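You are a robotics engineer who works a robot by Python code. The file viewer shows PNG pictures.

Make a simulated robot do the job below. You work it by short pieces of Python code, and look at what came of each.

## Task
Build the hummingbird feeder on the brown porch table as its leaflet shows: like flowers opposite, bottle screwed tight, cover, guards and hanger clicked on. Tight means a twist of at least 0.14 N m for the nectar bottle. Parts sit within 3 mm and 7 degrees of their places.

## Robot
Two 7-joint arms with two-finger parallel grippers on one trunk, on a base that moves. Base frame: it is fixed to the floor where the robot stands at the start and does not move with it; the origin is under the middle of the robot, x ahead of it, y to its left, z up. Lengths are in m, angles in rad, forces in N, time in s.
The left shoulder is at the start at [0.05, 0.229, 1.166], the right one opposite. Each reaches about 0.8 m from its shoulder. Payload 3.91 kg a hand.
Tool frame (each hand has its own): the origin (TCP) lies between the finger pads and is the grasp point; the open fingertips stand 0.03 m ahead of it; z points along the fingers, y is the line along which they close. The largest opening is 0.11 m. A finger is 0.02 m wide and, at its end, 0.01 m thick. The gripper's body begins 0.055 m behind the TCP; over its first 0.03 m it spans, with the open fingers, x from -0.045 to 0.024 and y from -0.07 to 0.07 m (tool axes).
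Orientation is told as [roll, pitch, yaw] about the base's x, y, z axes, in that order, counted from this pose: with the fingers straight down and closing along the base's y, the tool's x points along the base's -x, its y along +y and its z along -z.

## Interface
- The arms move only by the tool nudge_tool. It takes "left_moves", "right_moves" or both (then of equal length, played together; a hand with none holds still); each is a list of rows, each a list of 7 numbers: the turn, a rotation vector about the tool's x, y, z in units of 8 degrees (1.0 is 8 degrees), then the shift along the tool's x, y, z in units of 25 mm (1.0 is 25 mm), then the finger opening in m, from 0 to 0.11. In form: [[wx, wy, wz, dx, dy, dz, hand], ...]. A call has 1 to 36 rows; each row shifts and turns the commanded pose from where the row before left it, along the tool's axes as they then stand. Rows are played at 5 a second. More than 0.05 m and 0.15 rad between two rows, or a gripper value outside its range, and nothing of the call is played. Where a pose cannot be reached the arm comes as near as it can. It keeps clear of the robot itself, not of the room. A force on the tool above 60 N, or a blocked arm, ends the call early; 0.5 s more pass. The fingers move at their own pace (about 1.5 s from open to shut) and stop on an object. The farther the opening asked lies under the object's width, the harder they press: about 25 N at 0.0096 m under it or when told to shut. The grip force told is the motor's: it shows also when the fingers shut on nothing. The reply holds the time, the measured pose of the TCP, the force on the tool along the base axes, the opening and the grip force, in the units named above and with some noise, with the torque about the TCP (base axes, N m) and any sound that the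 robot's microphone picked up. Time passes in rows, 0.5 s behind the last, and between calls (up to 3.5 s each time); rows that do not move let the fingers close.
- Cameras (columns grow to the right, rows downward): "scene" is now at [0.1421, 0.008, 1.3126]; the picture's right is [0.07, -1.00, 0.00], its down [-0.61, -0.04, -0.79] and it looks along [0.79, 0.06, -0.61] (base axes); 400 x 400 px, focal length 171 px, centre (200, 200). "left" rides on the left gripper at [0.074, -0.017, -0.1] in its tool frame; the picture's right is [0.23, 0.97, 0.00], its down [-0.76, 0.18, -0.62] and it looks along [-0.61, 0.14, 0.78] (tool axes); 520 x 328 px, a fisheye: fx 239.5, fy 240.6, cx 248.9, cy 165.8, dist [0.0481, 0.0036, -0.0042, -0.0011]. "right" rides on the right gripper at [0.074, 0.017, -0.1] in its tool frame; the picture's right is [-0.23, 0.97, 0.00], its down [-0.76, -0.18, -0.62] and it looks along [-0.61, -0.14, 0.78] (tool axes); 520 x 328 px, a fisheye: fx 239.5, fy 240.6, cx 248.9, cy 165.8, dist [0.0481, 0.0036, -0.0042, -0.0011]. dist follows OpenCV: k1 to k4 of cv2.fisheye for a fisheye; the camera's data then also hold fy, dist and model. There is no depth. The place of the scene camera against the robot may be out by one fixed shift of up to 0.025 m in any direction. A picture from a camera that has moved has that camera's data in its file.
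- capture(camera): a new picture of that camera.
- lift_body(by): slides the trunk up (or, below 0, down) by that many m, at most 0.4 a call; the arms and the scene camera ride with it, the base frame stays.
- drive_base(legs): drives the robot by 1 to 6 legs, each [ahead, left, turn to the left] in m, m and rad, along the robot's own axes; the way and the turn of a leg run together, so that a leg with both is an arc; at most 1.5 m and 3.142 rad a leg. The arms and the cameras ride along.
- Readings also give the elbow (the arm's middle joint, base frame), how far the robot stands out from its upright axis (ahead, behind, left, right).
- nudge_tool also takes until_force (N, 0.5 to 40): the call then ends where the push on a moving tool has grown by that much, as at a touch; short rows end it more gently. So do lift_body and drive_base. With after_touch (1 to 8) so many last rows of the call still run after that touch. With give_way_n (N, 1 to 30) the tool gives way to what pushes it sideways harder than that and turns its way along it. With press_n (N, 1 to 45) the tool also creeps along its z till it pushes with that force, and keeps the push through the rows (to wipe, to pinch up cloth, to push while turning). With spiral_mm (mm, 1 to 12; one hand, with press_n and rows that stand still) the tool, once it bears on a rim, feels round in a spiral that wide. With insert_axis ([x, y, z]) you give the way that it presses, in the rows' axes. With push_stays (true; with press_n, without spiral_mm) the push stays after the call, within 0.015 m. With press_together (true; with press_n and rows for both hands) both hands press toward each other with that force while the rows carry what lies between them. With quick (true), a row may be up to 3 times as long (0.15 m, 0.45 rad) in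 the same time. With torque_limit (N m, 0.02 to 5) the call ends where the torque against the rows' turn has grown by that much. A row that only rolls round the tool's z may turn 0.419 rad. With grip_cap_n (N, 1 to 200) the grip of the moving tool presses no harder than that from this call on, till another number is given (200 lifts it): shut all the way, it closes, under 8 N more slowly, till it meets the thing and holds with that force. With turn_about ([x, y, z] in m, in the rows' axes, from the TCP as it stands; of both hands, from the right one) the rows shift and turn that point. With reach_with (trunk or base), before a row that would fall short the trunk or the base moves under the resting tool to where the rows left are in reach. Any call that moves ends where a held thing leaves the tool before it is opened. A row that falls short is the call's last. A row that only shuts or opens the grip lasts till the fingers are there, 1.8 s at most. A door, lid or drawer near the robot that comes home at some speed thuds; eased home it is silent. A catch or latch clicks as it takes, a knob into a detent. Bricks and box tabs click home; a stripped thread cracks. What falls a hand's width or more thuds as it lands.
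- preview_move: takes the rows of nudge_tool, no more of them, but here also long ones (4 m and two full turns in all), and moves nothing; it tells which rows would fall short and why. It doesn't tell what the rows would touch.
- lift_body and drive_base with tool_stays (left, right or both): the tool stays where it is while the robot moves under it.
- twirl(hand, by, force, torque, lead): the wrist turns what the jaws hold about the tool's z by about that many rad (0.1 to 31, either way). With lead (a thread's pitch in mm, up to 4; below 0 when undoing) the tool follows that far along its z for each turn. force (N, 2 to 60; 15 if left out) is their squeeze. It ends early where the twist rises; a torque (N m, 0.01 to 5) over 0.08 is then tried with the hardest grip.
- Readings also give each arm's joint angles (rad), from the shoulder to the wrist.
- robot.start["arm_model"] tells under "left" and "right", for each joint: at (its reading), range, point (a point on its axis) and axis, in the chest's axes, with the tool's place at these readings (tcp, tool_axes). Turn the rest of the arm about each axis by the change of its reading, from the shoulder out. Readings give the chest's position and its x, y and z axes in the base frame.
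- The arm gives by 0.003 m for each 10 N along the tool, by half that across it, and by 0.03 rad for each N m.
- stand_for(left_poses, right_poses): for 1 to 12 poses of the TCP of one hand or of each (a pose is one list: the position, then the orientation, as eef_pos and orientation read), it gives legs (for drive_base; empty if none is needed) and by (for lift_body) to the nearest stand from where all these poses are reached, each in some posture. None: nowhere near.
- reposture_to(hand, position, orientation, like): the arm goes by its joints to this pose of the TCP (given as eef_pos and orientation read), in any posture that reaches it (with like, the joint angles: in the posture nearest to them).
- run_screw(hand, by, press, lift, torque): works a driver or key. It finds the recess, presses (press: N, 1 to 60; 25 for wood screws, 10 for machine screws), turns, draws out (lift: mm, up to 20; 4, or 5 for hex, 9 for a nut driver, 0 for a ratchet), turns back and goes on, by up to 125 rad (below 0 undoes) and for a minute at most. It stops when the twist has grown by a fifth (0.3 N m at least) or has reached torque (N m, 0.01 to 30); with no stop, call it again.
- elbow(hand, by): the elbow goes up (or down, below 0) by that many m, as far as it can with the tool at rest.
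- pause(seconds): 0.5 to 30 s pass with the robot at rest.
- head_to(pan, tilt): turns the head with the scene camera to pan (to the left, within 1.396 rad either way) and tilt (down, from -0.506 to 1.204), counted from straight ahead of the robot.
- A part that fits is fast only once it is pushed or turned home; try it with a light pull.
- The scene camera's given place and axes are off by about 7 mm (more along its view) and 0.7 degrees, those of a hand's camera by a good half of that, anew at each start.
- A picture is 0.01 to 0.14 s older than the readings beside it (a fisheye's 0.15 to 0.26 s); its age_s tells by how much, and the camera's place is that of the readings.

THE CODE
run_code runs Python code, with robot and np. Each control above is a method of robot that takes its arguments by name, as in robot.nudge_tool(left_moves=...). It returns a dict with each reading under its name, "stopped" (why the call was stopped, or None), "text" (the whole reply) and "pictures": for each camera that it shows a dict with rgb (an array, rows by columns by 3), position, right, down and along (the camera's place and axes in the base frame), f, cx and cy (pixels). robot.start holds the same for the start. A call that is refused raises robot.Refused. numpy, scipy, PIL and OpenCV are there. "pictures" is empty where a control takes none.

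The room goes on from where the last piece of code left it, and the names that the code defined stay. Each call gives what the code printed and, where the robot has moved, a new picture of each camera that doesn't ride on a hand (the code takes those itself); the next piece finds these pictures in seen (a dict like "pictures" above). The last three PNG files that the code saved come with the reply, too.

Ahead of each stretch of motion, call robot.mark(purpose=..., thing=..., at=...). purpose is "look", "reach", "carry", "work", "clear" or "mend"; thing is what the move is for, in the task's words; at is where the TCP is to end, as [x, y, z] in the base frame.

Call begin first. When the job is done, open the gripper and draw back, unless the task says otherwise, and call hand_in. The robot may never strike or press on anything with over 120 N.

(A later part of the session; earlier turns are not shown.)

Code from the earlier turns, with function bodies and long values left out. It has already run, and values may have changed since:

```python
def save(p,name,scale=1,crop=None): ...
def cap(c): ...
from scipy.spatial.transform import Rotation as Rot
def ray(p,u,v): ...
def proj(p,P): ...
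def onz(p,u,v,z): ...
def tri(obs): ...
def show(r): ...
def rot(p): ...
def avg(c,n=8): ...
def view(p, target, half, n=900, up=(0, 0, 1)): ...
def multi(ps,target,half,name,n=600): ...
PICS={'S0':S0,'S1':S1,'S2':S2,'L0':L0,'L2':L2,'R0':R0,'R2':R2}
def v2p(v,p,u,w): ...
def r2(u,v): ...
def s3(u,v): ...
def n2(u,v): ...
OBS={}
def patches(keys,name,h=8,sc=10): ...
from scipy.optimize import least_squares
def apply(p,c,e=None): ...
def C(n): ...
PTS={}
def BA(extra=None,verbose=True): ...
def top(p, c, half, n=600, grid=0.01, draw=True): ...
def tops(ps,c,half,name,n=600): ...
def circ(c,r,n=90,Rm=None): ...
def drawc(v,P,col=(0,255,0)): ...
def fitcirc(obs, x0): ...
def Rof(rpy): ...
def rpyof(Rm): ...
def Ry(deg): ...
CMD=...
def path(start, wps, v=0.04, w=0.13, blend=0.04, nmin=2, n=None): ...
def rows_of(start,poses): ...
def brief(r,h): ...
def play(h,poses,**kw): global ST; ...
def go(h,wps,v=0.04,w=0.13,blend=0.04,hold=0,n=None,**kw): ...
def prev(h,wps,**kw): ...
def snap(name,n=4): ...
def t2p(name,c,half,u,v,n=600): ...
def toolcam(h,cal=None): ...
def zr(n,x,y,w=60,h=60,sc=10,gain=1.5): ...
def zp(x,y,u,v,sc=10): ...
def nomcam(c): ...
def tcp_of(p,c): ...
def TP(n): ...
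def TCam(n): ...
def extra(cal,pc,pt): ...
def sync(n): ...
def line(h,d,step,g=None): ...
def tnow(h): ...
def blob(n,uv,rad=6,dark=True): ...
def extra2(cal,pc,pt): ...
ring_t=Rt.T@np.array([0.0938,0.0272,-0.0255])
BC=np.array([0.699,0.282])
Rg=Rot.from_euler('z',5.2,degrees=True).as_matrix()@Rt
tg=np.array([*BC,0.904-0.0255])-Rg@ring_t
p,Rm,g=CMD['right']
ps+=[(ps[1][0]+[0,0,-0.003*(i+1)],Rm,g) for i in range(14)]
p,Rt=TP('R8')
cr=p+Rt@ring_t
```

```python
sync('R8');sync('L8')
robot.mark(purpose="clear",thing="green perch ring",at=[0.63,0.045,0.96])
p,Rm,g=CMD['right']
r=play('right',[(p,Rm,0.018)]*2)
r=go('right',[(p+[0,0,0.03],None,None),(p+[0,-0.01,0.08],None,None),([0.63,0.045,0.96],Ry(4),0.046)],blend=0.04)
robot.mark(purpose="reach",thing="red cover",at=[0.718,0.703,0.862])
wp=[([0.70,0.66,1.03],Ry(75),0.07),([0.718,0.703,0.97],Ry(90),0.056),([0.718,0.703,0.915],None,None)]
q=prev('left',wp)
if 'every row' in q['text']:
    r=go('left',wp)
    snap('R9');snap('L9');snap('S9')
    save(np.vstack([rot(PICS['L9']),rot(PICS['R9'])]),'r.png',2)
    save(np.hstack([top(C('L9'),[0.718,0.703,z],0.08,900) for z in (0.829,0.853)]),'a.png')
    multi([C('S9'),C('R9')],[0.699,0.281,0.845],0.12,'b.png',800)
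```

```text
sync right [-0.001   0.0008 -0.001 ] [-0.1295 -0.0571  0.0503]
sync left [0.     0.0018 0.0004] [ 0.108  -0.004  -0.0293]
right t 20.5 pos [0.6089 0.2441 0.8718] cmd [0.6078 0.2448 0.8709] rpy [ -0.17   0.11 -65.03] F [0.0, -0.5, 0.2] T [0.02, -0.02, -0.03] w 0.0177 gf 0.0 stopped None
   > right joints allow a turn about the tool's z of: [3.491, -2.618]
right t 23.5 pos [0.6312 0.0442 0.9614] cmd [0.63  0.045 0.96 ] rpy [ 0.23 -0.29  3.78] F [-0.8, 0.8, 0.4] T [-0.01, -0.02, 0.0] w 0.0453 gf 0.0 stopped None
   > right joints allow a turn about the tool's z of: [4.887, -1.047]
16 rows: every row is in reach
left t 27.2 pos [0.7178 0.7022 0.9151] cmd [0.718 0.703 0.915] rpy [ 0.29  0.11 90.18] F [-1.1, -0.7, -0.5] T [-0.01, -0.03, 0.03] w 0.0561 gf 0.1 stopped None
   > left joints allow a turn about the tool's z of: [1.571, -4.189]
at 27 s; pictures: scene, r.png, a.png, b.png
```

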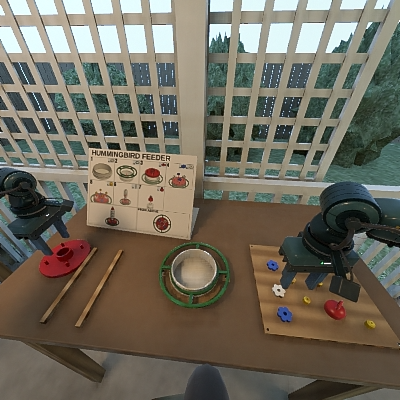

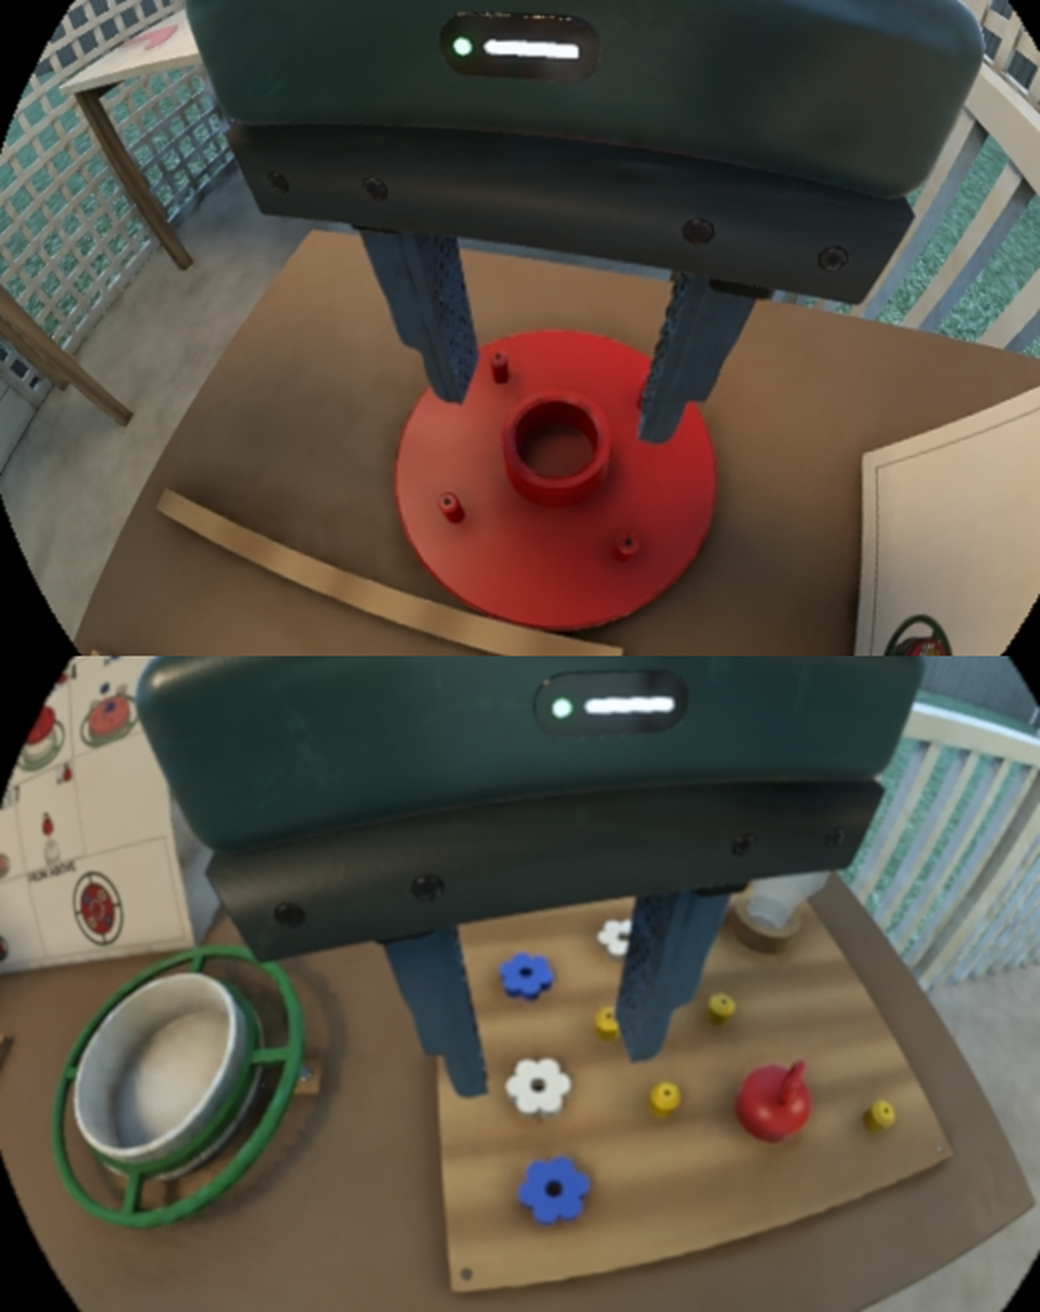

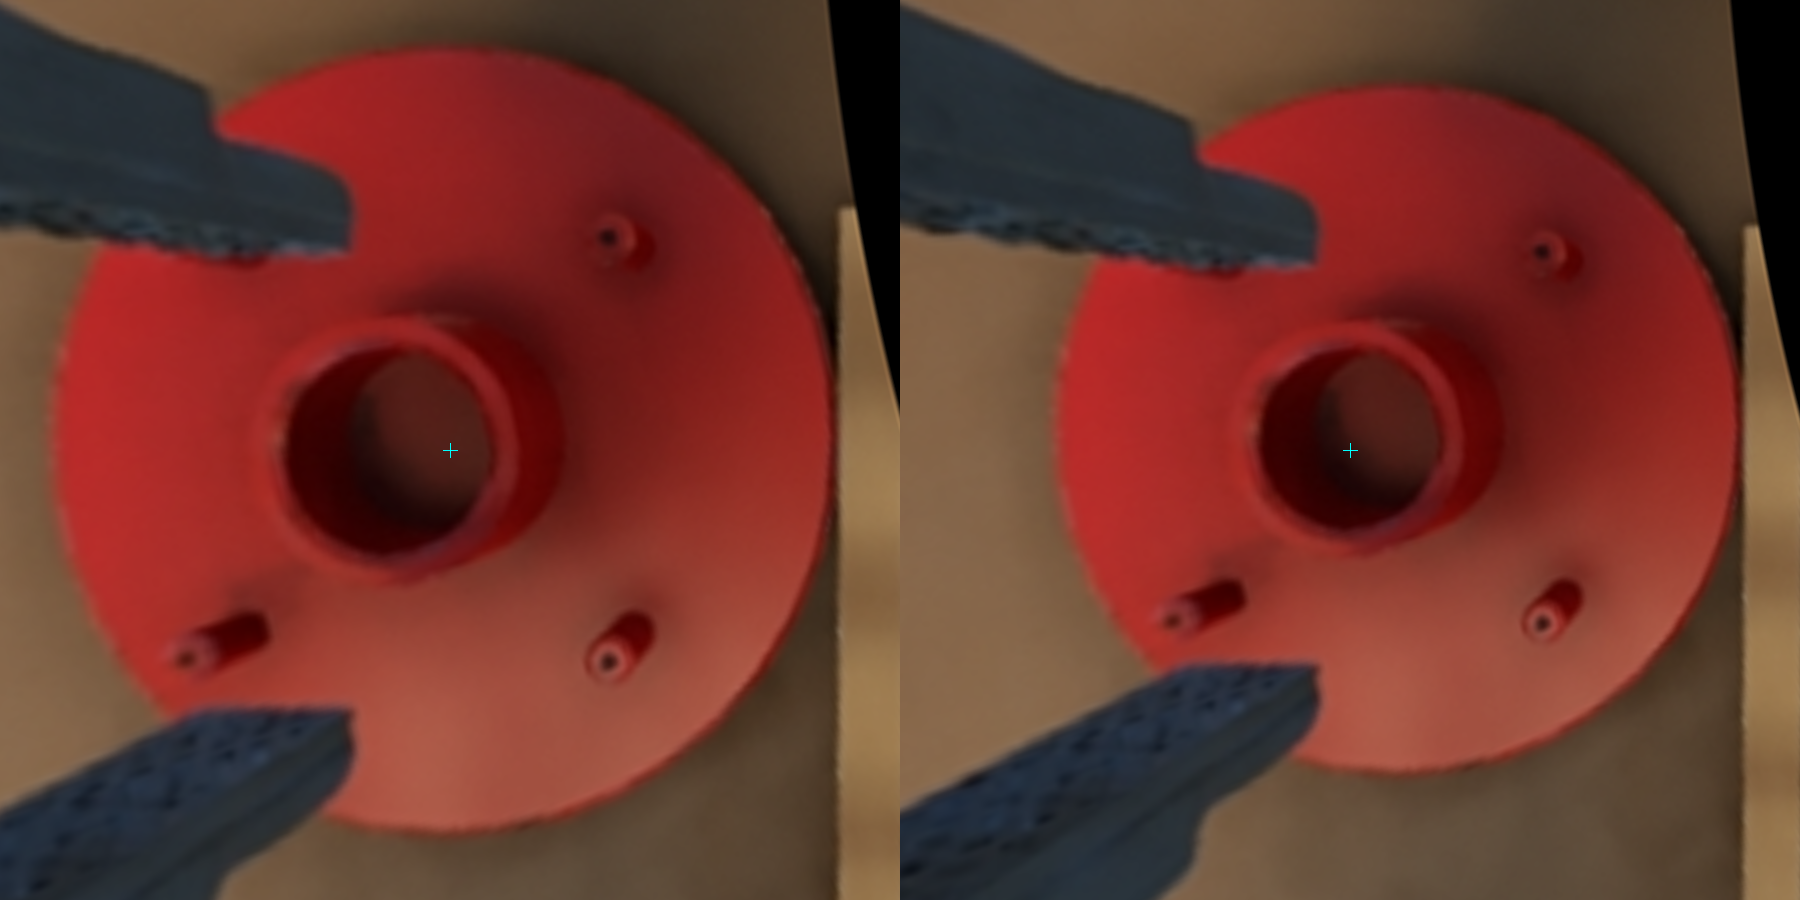

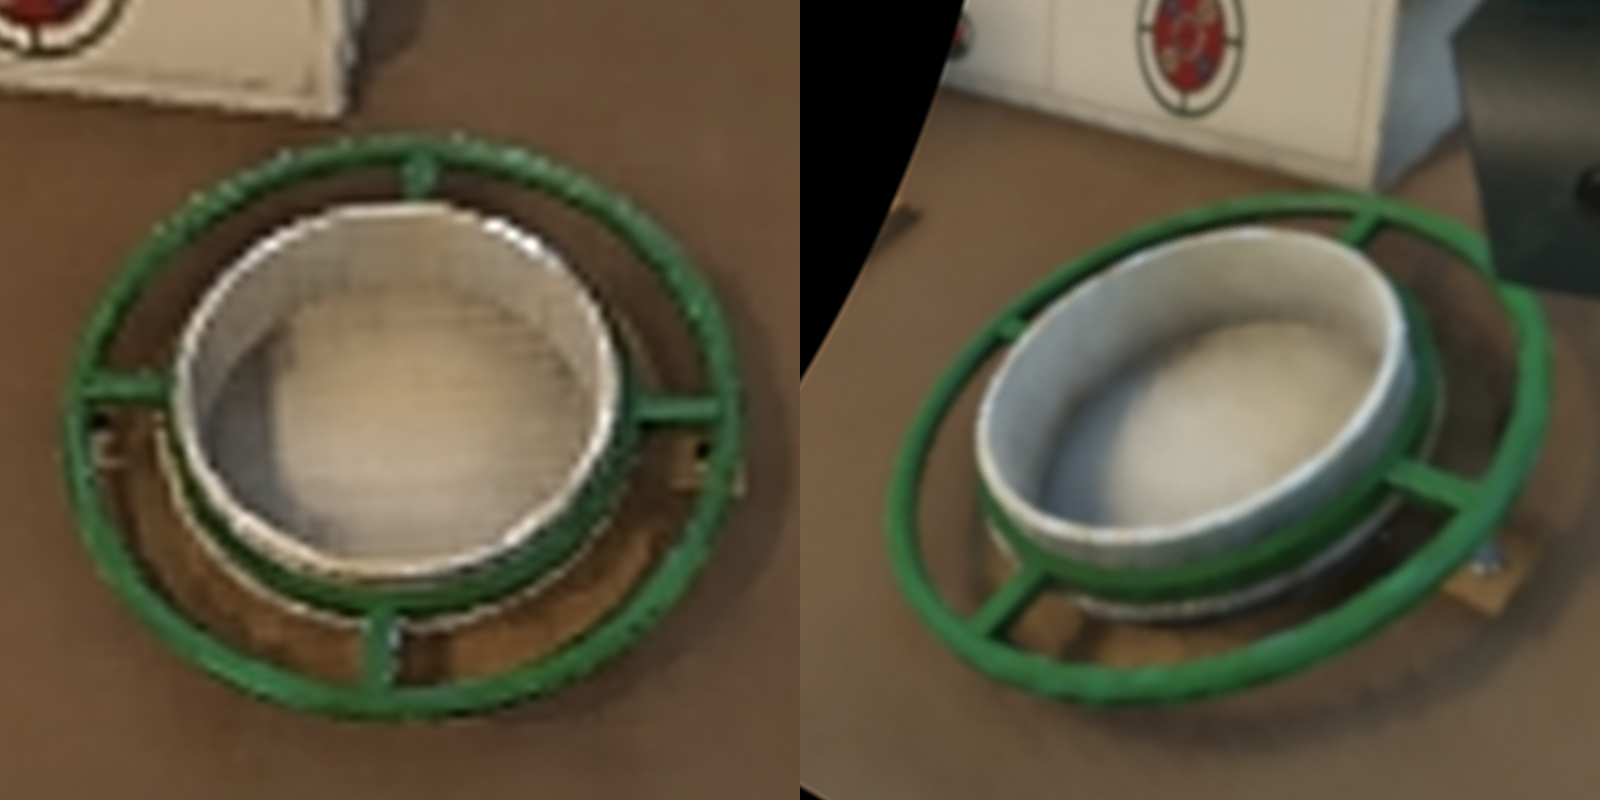

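```python
for k,uv,rad in [('B1',r2(526,972-656),5),('W2',r2(538,1085-656),6),('B2',r2(554,1188-656),7),('bNL',r2(466,1274-656),5)]: OBS['R9',k]=blob('R9',uv,rad)
for k,uv in [('G2',r2(723,1001-656)),('G3',r2(667,1093-656)),('G4',r2(884,1110-656)),('bNR',r2(940,1150-656)),('hsR',r2(305,1075-656))]: OBS['R9',k]=np.array(uv)
c=[0.718,0.703,0.829]
for k,(u,v) in {'cFR':(607.5,238),'cNR':(608,662),'cNL':(186,656),'cS':(389,448)}.items(): OBS['L9',k]=t2p('L9',c,0.08,u,v,900)
c=[0.72,0.70,0.828]
for k,(u,v) in {'cFR':(497,240),'cNR':(497,545),'cNL':(182,543),'cS':(319,382)}.items(): OBS['L8',k]=t2p('L8',c,0.09,u,v,800)
for k in ('B1','W1','W2'): pass
OBS['S8','cS']=t2p('S8',c,0.09,302,343,800)
BA(extra2)
patches([k for k in OBS if k[0] in('R9','L9','L8')],'b.png')
save(np.hstack([top(C(n),[0.699,0.281,0.8455],0.11,900) for n in ('S9','R9')]),'a.png')
save(np.hstack([top(C(n),[0.699,0.281,0.8574],0.075,600) for n in ('R8','R9','L8')]),'c.png')
```

```text
rms px 0.21907485895411324 []
S [-0.0007 -0.011  -0.0201  0.0055  0.0152  0.0051] [0.003  0.0027 0.0018 0.0019 0.0021 0.0008]
L [ 0.0015  0.0128  0.0079  0.0023  0.0027 -0.0055] [0.0015 0.001  0.0011 0.0003 0.0004 0.0005]
R [-0.0051  0.0057  0.0029  0.0037  0.0012 -0.0043] [0.0019 0.0014 0.0013 0.0003 0.0004 0.0005]
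B1 [0.7457 0.043  0.834 ] [0.0004 0.0003 0.0007]
B2 [0.6101 0.0482 0.8343] [0.0004 0.0004 0.0007]
G1 [0.7001 0.0006 0.8399] [0.0005 0.0004 0.0008]
G2 [ 0.6987 -0.071   0.8403] [0.0004 0.0004 0.0008]
G3 [ 0.6476 -0.0182  0.8401] [0.0004 0.0004 0.0008]
G4 [ 0.6065 -0.1444  0.8401] [0.0005 0.0006 0.0009]
W1 [ 0.7657 -0.0259  0.8342] [0.0004 0.0004 0.0007]
W2 [0.6667 0.0471 0.8343] [0.0004 0.0003 0.0007]
bFL [0.8198 0.0941 0.8244] [0.0004 0.0003 0.0008]
bNL [0.5763 0.0952 0.8248] [0.0004 0.0004 0.0009]
bNR [ 0.574  -0.1879  0.8248] [0.0006 0.0007 0.0009]
cFR [0.7547 0.6731 0.8363] [0.0006 0.001  0.0035]
cNL [0.6853 0.7404 0.8432] [0.0007 0.0016 0.0024]
cNR [0.6845 0.671  0.8437] [0.0006 0.0007 0.002 ]
cS [0.7198 0.7056 0.8471] [0.0004 0.0011 0.0022]
hsL [0.6991 0.3779 0.8209] [0.0006 0.0005 0.001 ]
hsR [0.6985 0.1866 0.8214] [0.0005 0.0004 0.0009]
spF [1.0653 0.055  0.8238] [0.0019 0.0006 0.0016]
spN [0.9009 0.0568 0.8237] [0.0003 0.0005 0.0015]
spR [ 0.9822 -0.0273  0.8236] [0.001  0.0013 0.0016]
at 27 s; pictures: b.png, a.png, c.png
```

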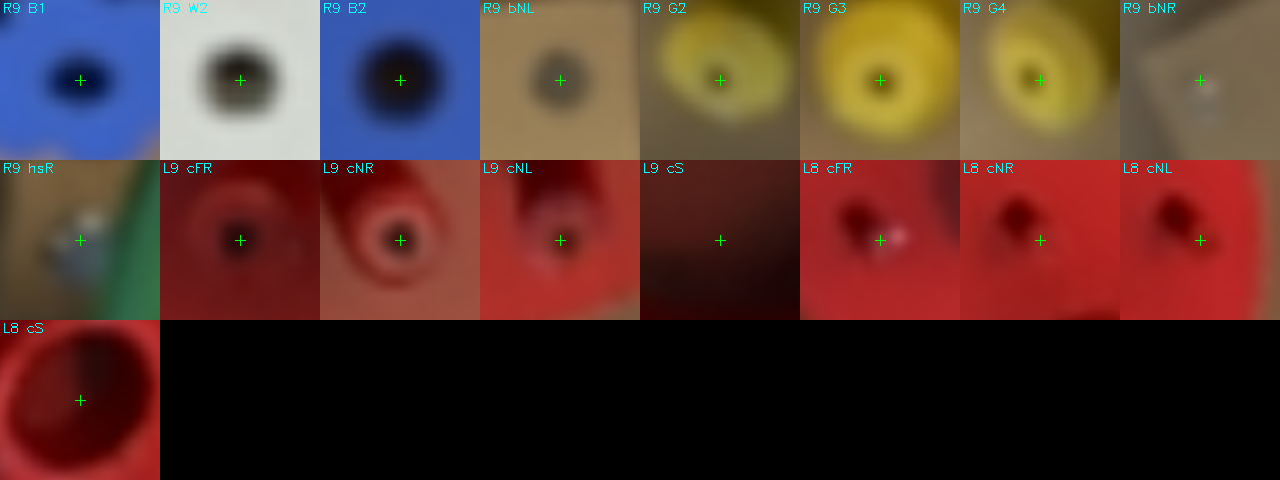

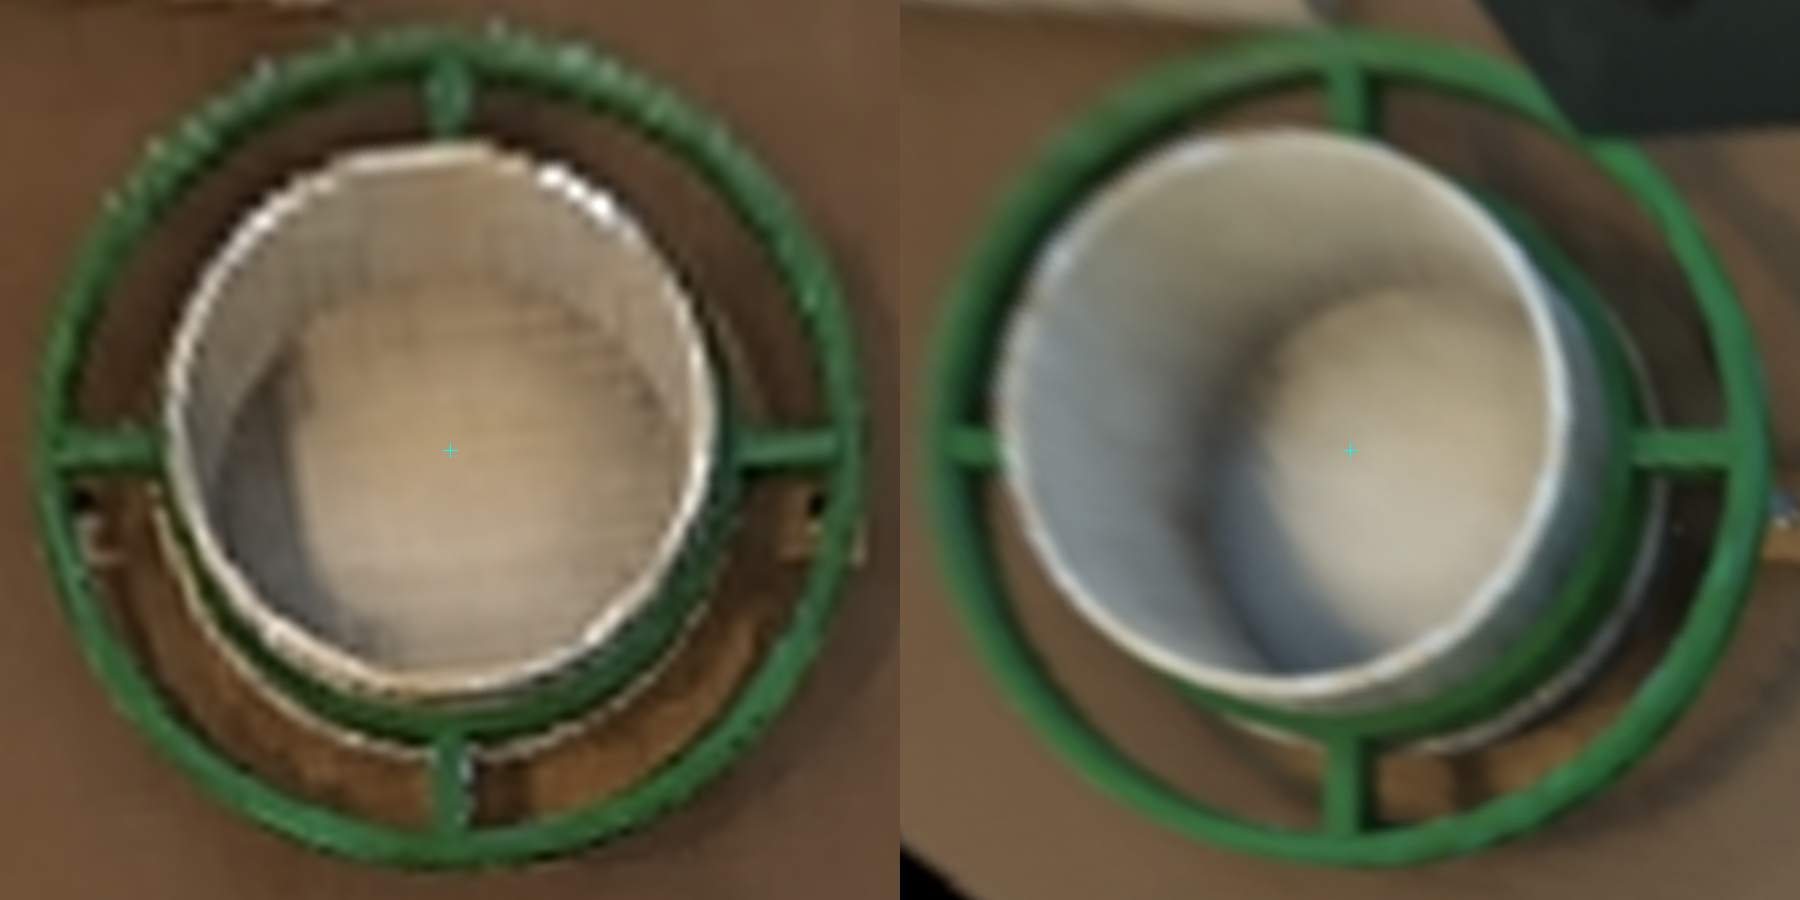

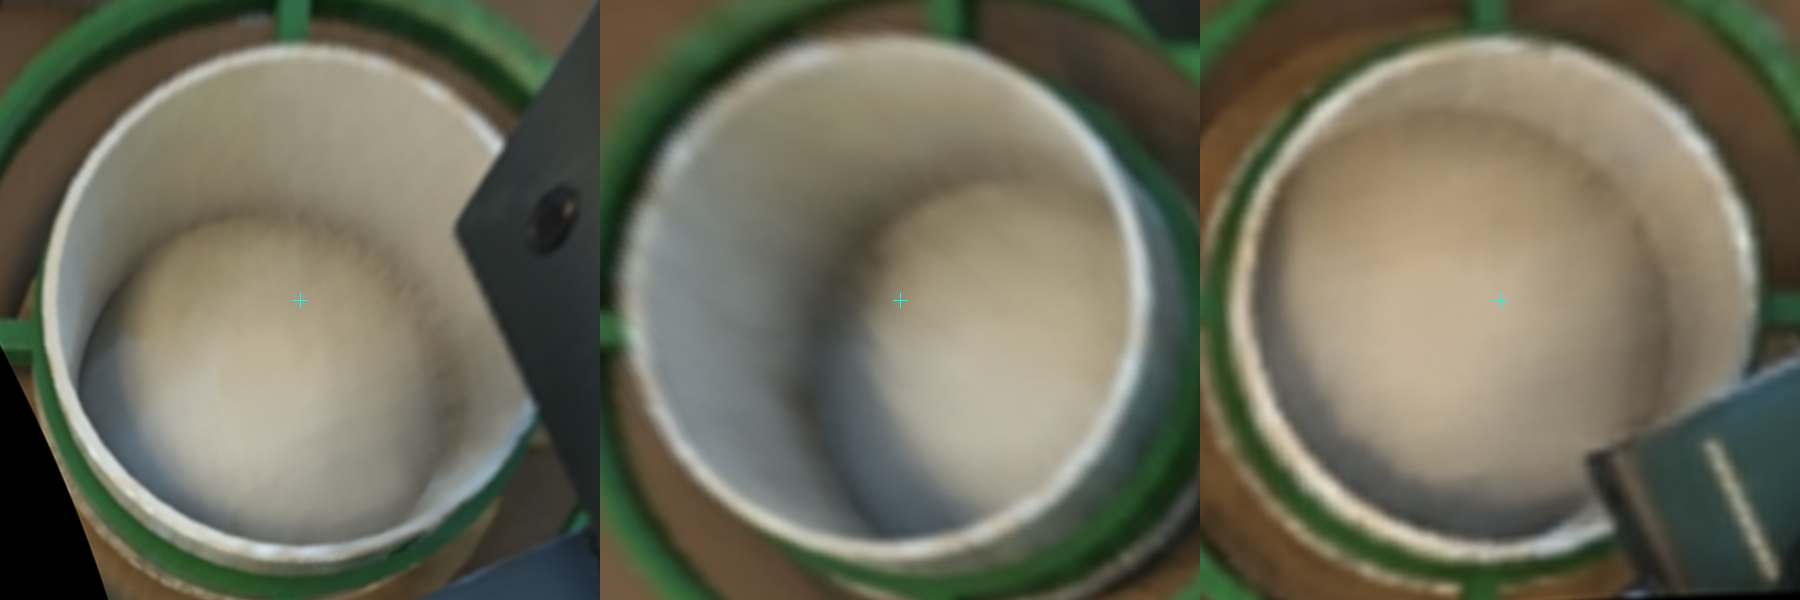

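```python
for k in [k for k in OBS if k[1] in('cFR','cNL','cNR')]+[('R9','hsR'),('R9','bNR')]: OBS.pop(k)
sync('L9')
r=go('left',[([0.720,0.7043,0.893],Ry(90),None),([0.720,0.7043,0.869],None,None)],v=0.02)
r=play('left',line('left',[0,0,-0.012],0.0015),until_force=3)
p,Rt=tnow('left')
snap('L10');save(rot(PICS['L10']),'r.png',2)
save(np.hstack([top(C('L10'),[0.720,0.7043,z],0.08,900) for z in (0.831,0.852)]),'a.png')
```

```text
sync left [ 0.0014 -0.0008  0.0004] [-0.0165  0.1729  0.1619]
left t 28.7 pos [0.7182 0.7046 0.8698] cmd [0.72   0.7043 0.869 ] rpy [-0.34  0.11 89.67] F [1.1, -0.2, 0.2] T [-0.02, 0.02, 0.01] w 0.0561 gf 0.2 stopped None
   > left joints allow a turn about the tool's z of: [1.571, -4.189]
left t 30.5 pos [0.7173 0.7035 0.8616] cmd [0.7173 0.7035 0.8616] rpy [-0.23  0.23 89.67] F [-0.1, 0.2, 1.8] T [0.02, 0.02, -0.01] w 0.0561 gf 0.3 stopped stopped in row 7 (left hand): the force on the tool changed by as much as was asked; the commanded pose now lies on the row's line, as far along as the tool got
   > left joints allow a turn about the tool's z of: [1.571, -4.189]
   > stopped in row 7 (left hand): the force on the tool changed by as much as was asked; the commanded pose now lies on the row's line, as far along as the tool got
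cam-tcp [0.7183 0.7044 0.8616] [-0.27  0.12 89.59]
at 31 s; pictures: scene, r.png, a.png
```

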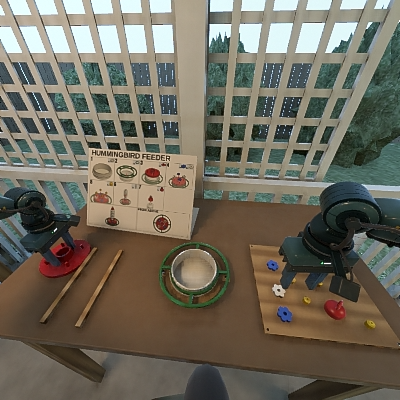

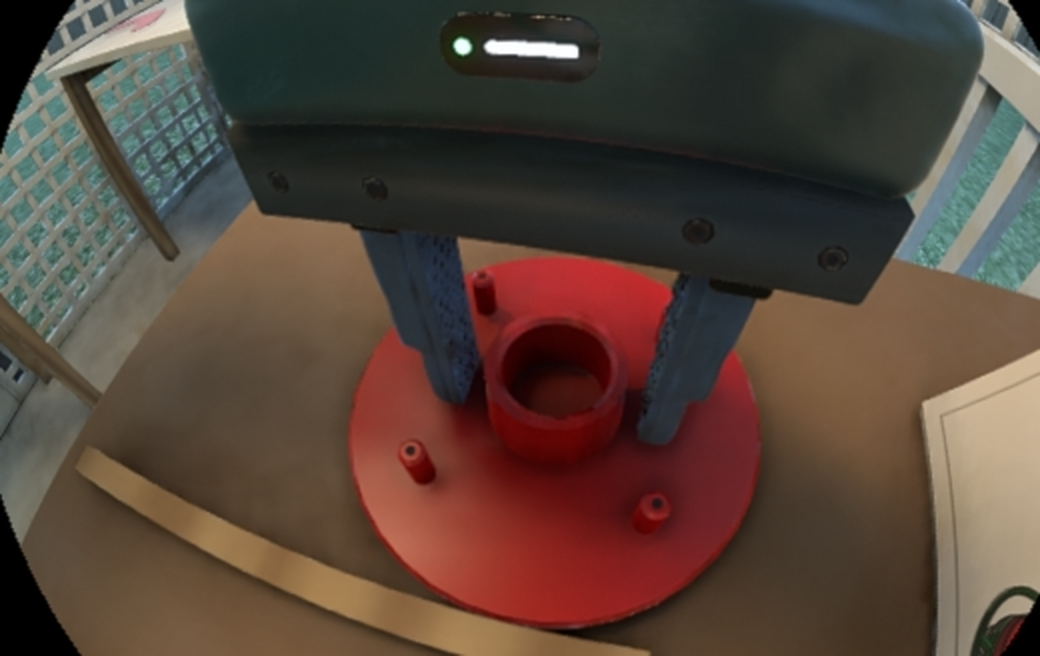

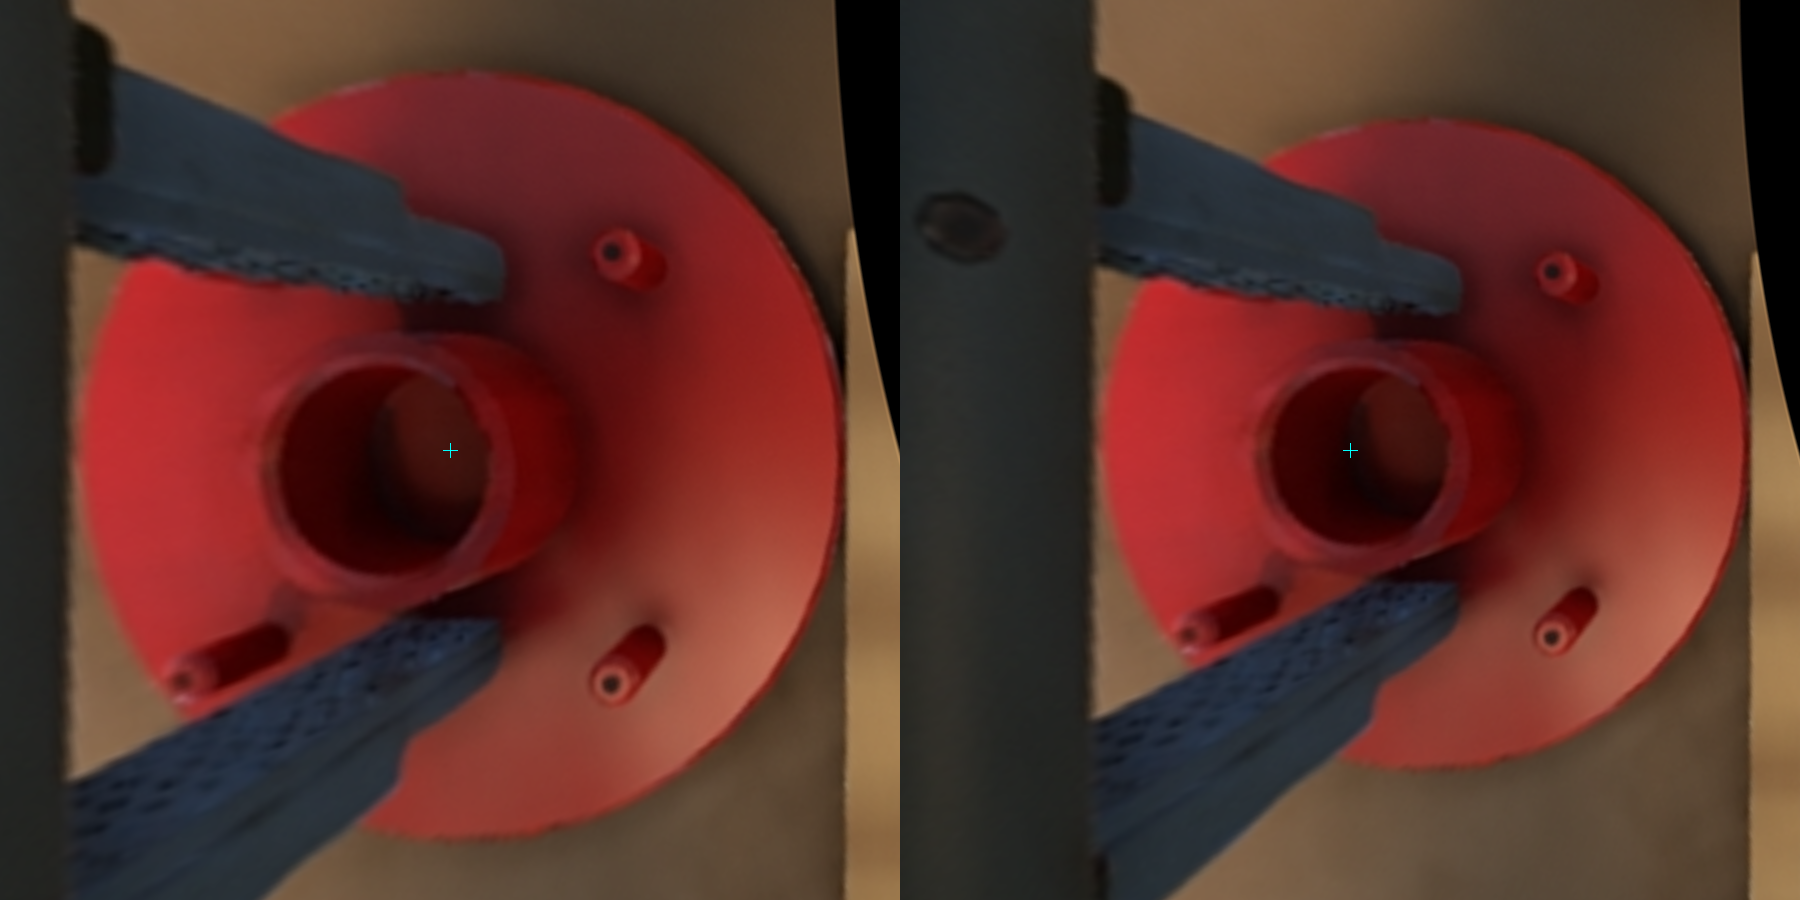

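```python
c=[0.718,0.703,0.829]
for k,uv in {'cFR':r2(628,542),'cNR':r2(447,502),'cNL':r2(498,356)}.items(): OBS['L9',k]=blob('L9',uv,3)
for k,uv in {'cFR':r2(656,503),'cNR':r2(410,450),'cNL':r2(481,276)}.items(): OBS['L10',k]=blob('L10',uv,3.5)
patches([k for k in OBS if k[0] in('L9','L10')],'b.png')
sync('L10')
p=CMD['left'][0]+[0.0006,-0.001,0.0007]
r=play('left',[(p,Ry(89.8),0.0)]*4)
snap('L11',2)
robot.mark(purpose="carry",thing="red cover",at=[0.698,0.282,0.893])
r=go('left',[(p+[0,0,0.075],None,None),([0.698,0.282,0.94],None,None),([0.698,0.282,0.915],Ry(90),None)],v=0.04,blend=0.05)
snap('L12');snap('R12');snap('S12')
save(np.vstack([rot(PICS['L12']),rot(PICS['R12'])]),'r.png',2)
p,Rt=TP('L12');print(p,np.degrees(rpyof(Rt)))
save(np.hstack([top(C('L12'),[0.698,0.282,z],0.11,900) for z in (0.8455,p[2]-0.033)]),'a.png')
```

```text
Traceback (most recent call last):
  File "code27", line 4, in <module>
    for k,uv in {'cFR':r2(656,503),'cNR':r2(410,450),'cNL':r2(481,276)}.items(): OBS['L10',k]=blob('L10',uv,3.5)
                                                                                              ~~~~^^^^^^^^^^^^^^
  File "code18", line 6, in blob
    m=np.hypot(U-u,V-v)<=rad;G=g[V,U];lo=G[m].min();hi=np.percentile(G[m],80)
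                               ~^^^^^
IndexError: arrays used as indices must be of integer (or boolean) type
at 31 s; pictures: none, as the robot has not moved
```

```python
for k,uv in {'cFR':r2(656,503),'cNR':r2(410,450),'cNL':r2(481,276)}.items(): OBS['L10',k]=blob('L10',uv,3)
patches([k for k in OBS if k[0] in('L9','L10')],'b.png')
sync('L10')
p=CMD['left'][0]+[0.0006,-0.001,0.0007]
r=play('left',[(p,Ry(89.8),0.0)]*4)
snap('L11',2)
robot.mark(purpose="carry",thing="red cover",at=[0.698,0.282,0.893])
r=go('left',[(p+[0,0,0.075],None,None),([0.698,0.282,0.94],None,None),([0.698,0.282,0.915],Ry(90),None)],v=0.04,blend=0.05)
snap('L12');snap('R12');snap('S12')
save(np.vstack([rot(PICS['L12']),rot(PICS['R12'])]),'r.png',2)
p,Rt=TP('L12');print(p,np.degrees(rpyof(Rt)))
save(np.hstack([top(C('L12'),[0.698,0.282,z],0.11,900) for z in (0.8455,p[2]-0.033)]),'a.png')
```

```text
sync left [ 0.001   0.0009 -0.    ] [ 0.1076 -0.0447 -0.0749]
left t 31.6 pos [0.7195 0.7047 0.8621] cmd [0.7189 0.7034 0.8623] rpy [ 0.17 -0.06 90.07] F [-0.9, -0.2, 0.2] T [0.05, -0.04, -0.07] w 0.0429 gf 25.1 stopped None
   > left joints allow a turn about the tool's z of: [1.571, -4.189]
left t 35.0 pos [0.6996 0.2821 0.9129] cmd [0.698 0.282 0.915] rpy [ 0.17 -0.06 90.07] F [-0.4, -0.2, -0.1] T [-0.01, 0.02, -0.02] w 0.0429 gf 25.2 stopped None
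   > left joints allow a turn about the tool's z of: [2.793, -3.142]
[0.6988 0.2825 0.9126] [ 0.2151 -0.1403 90.1866]
at 35 s; pictures: scene, b.png, r.png, a.png
```

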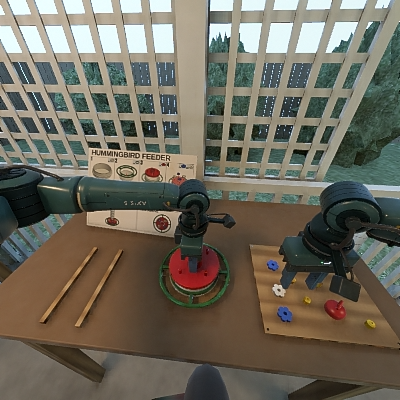

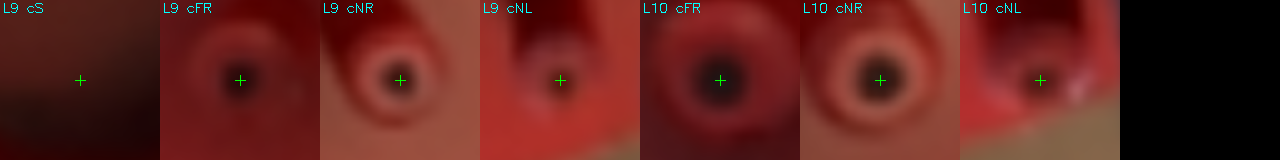

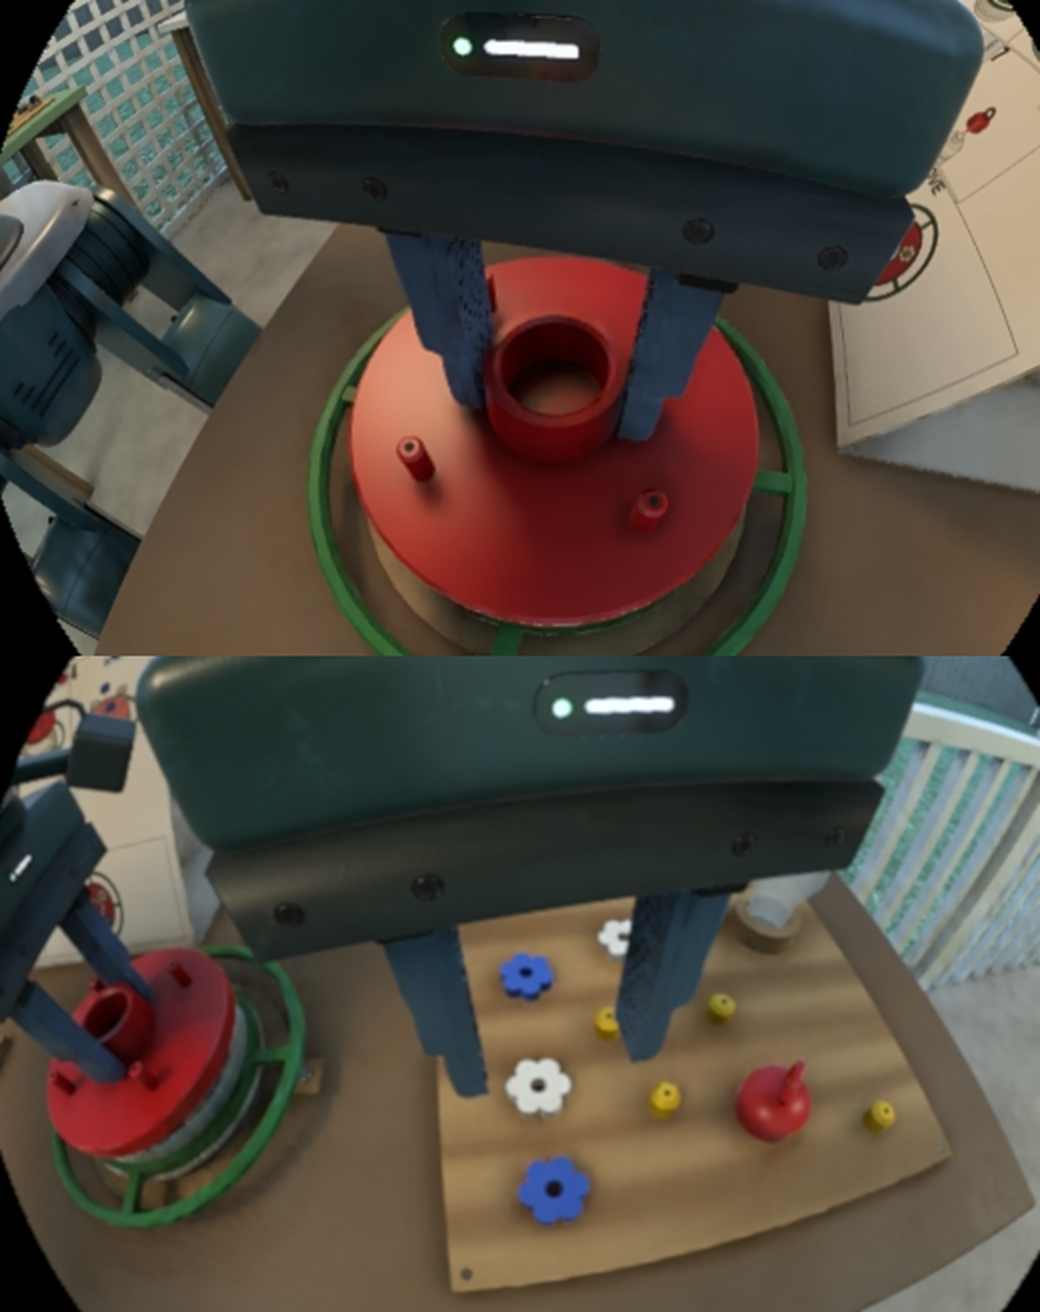

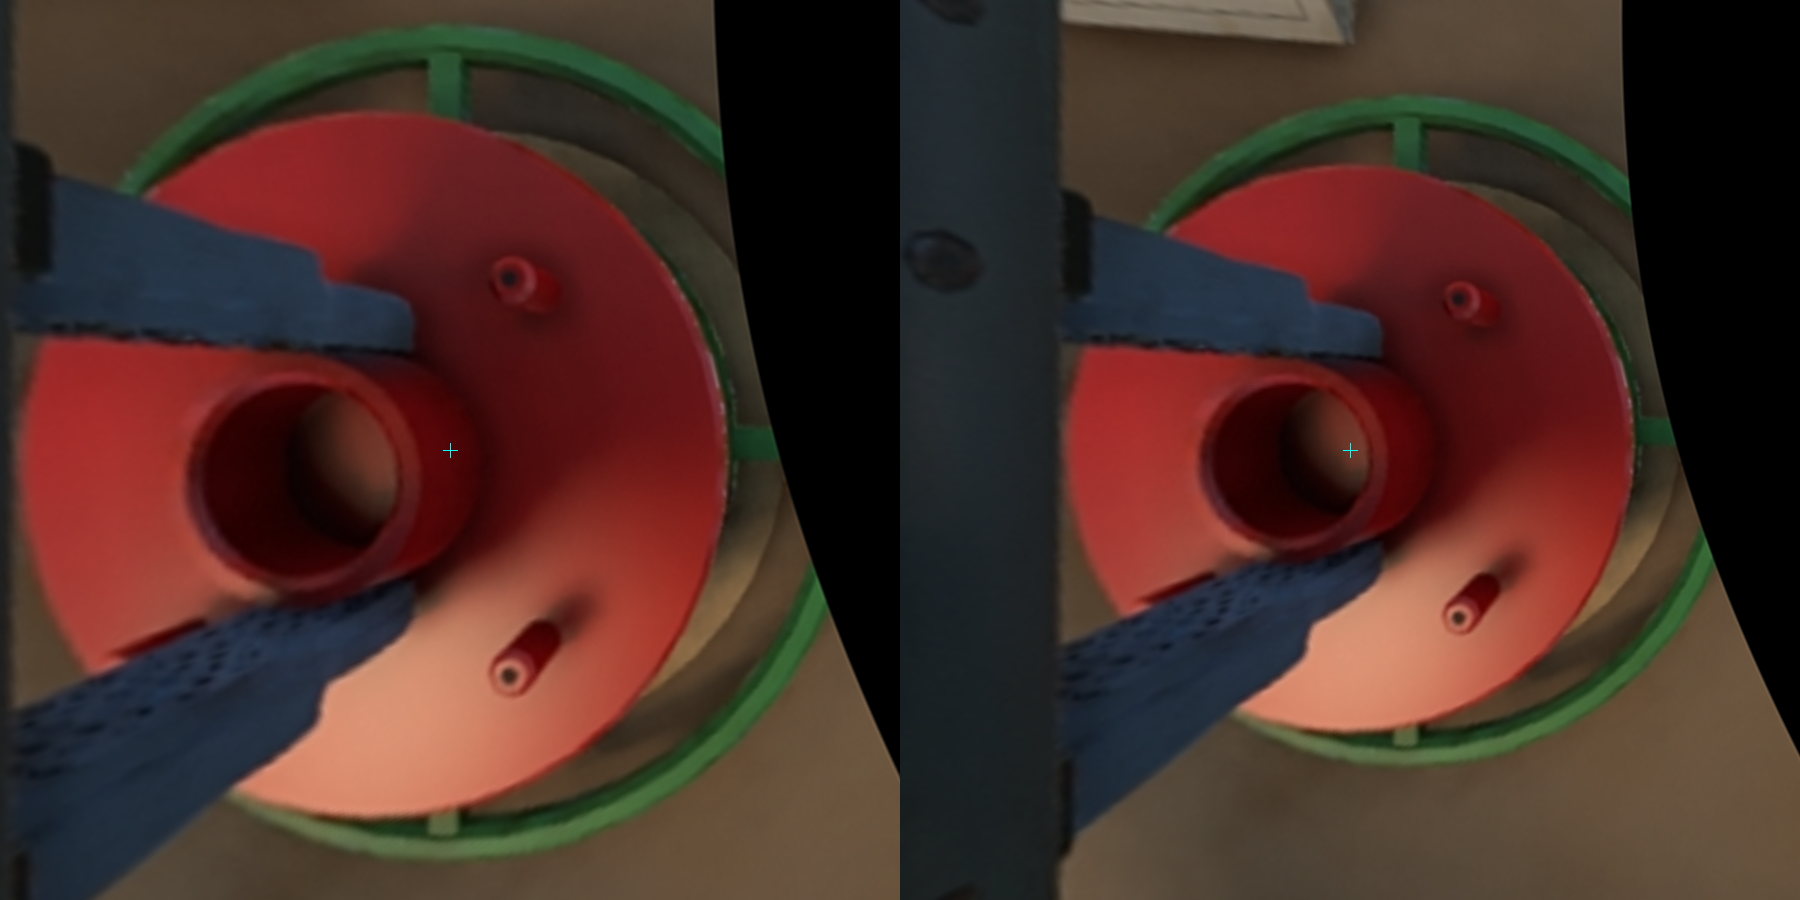

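```python
from scipy.ndimage import map_coordinates, gaussian_filter1d
BA(extra2,verbose=False)
for k in ('cFR','cNR','cNL','cS'): print(k,PTS[k])
def samp(p,P):
    uv=proj(p,P);return np.stack([map_coordinates(p['rgb'][...,i].astype(float),[uv[:,1],uv[:,0]],order=3,mode='nearest') for i in range(3)],-1),uv
def ridge(n,c,r0,azs,dr=0.005):
    p=C(n);out=[];rs=np.linspace(r0-dr,r0+dr,81)
    A=np.radians(azs);P=np.array(c)+np.stack([np.outer(np.cos(A),rs),np.outer(np.sin(A),rs),np.zeros((len(A),len(rs)))],-1)
    col,uv=samp(p,P.reshape(-1,3));col=col.reshape(len(A),len(rs),3).mean(2);uv=uv.reshape(len(A),len(rs),2)
    for g,w in zip(col,uv):
        i=g.argmax()
        if 4<i<76: out.append(w[i])
    return p,out
cz=[0.699,0.282,0.858]
ob=[ridge('R8',cz,0.0625,np.arange(-45,235,6)),ridge('R9',cz,0.0625,np.arange(0,360,6)),ridge('L8',cz,0.0625,np.arange(-100,195,6)),ridge('S9',cz,0.0625,np.arange(0,360,12)),ridge('R7',cz,0.0625,np.arange(-120,60,6))]
def fitc(obs,x0,fixz=False):
    def f(x): return [np.linalg.norm(onz(p,u,v,x0[2] if fixz else x[2])[:2]-x[:2])-x[3] for p,l in obs for u,v in l]
    s=least_squares(f,x0,x_scale=.001,loss='soft_l1',f_scale=0.0004);return s.x,np.median(np.abs(s.fun))
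xb,e=fitc(ob,cz+[0.0625]);print(xb,e)
for o in ob: print(fitc([o],xb,True))
p,Rt=TP('L12')
tops([C('S12'),C('R12'),C('L12')],[0.6985,0.2822,p[2]-0.033],0.075,'a.png')
```

```text
cFR [0.7539 0.6719 0.8416]
cNR [0.6845 0.6708 0.8455]
cNL [0.6846 0.7401 0.8439]
cS [0.7195 0.7058 0.8467]
[0.6983 0.2826 0.8584 0.0623] 0.0006730971841639247
(array([0.6977, 0.2813, 0.8585, 0.0618]), np.float64(0.00017016875801535714))
(array([0.6985, 0.2831, 0.8584, 0.0625]), np.float64(0.00022907832426581273))
(array([0.699 , 0.2825, 0.8584, 0.0629]), np.float64(0.0002594286227410314))
(array([0.6983, 0.2825, 0.8584, 0.0626]), np.float64(0.0003403357316587377))
(array([0.6968, 0.2816, 0.8584, 0.0608]), np.float64(0.0002981853995741475))
at 35 s; pictures: a.png
```

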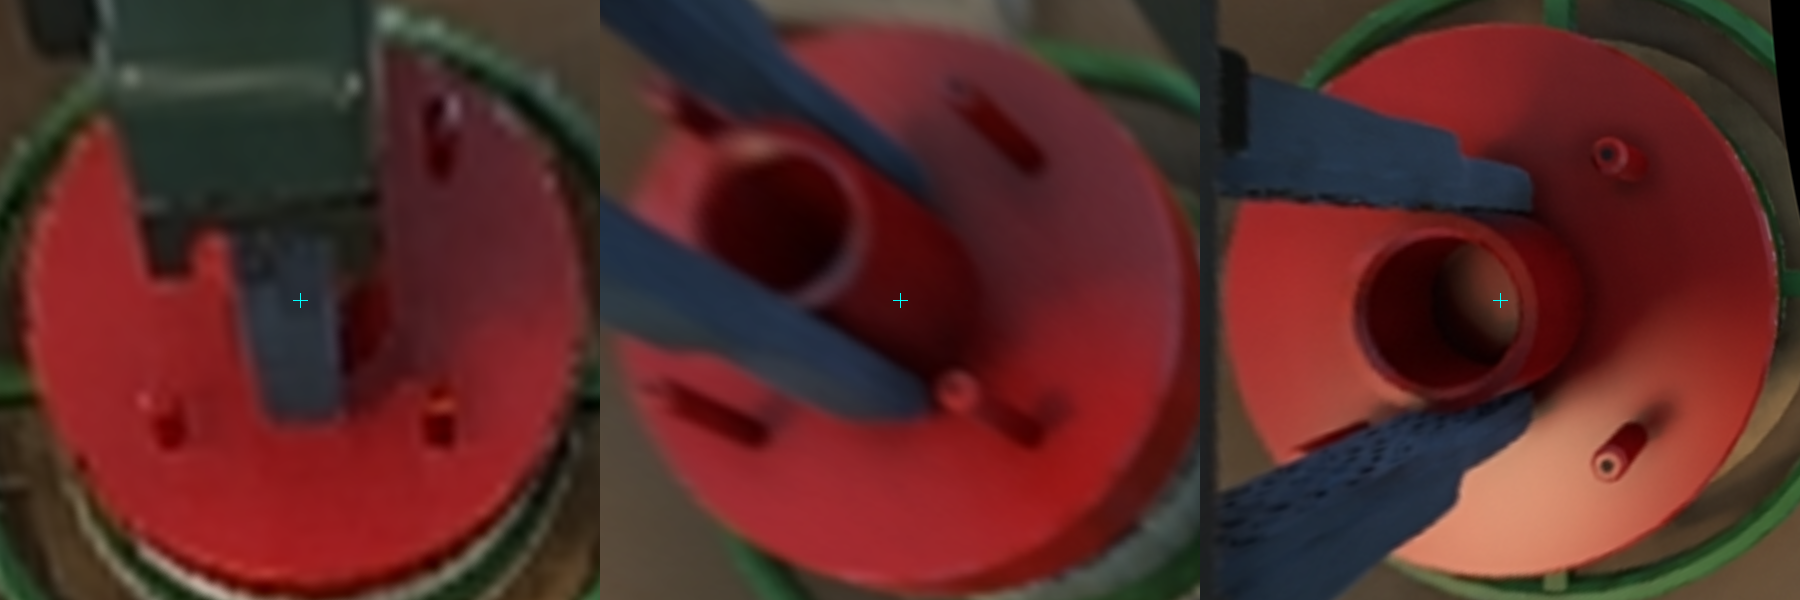

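```python
sync('L12')
p,Rm,g=CMD['left']
ps=[(p+[0.0003,0.0004,-0.002],Ry(90.1),g),(p+[0.0005,0.0008,-0.005],Ry(90),g)]
ps+=[(ps[1][0]+[0,0,-0.002*(i+1)],Ry(90),g) for i in range(10)]
r=play('left',ps,until_force=4)
snap('R13');snap('L13');snap('S13')
p,Rt=TP('L13');print(p,np.degrees(rpyof(Rt)))
multi([C('S13'),C('R13')],[0.699,0.281,0.855],0.1,'b.png',800);
save(np.hstack([top(C('L13'),[0.6985,0.2826,z],0.11,900) for z in (0.8455,p[2]-0.033)]),'a.png')
```

```text
sync left [ 0.0008  0.0005 -0.0024] [0.1399 0.2153 0.1868]
left t 37.5 pos [0.6997 0.2827 0.8975] cmd [0.6997 0.2827 0.8975] rpy [-0.29 -0.11 90.07] F [-0.1, 0.2, -1.6] T [0.0, 0.07, 0.03] w 0.0429 gf 24.7 stopped stopped in row 10 (left hand): the force on the tool changed by as much as was asked; the commanded pose now lies on the row's line, as far along as the tool got
   > left joints allow a turn about the tool's z of: [2.793, -3.316]
   > heard: snap
   > stopped in row 10 (left hand): the force on the tool changed by as much as was asked; the commanded pose now lies on the row's line, as far along as the tool got
[0.6988 0.2825 0.8966] [-0.1478 -0.1248 90.1065]
at 37 s; pictures: scene, b.png, a.png
```

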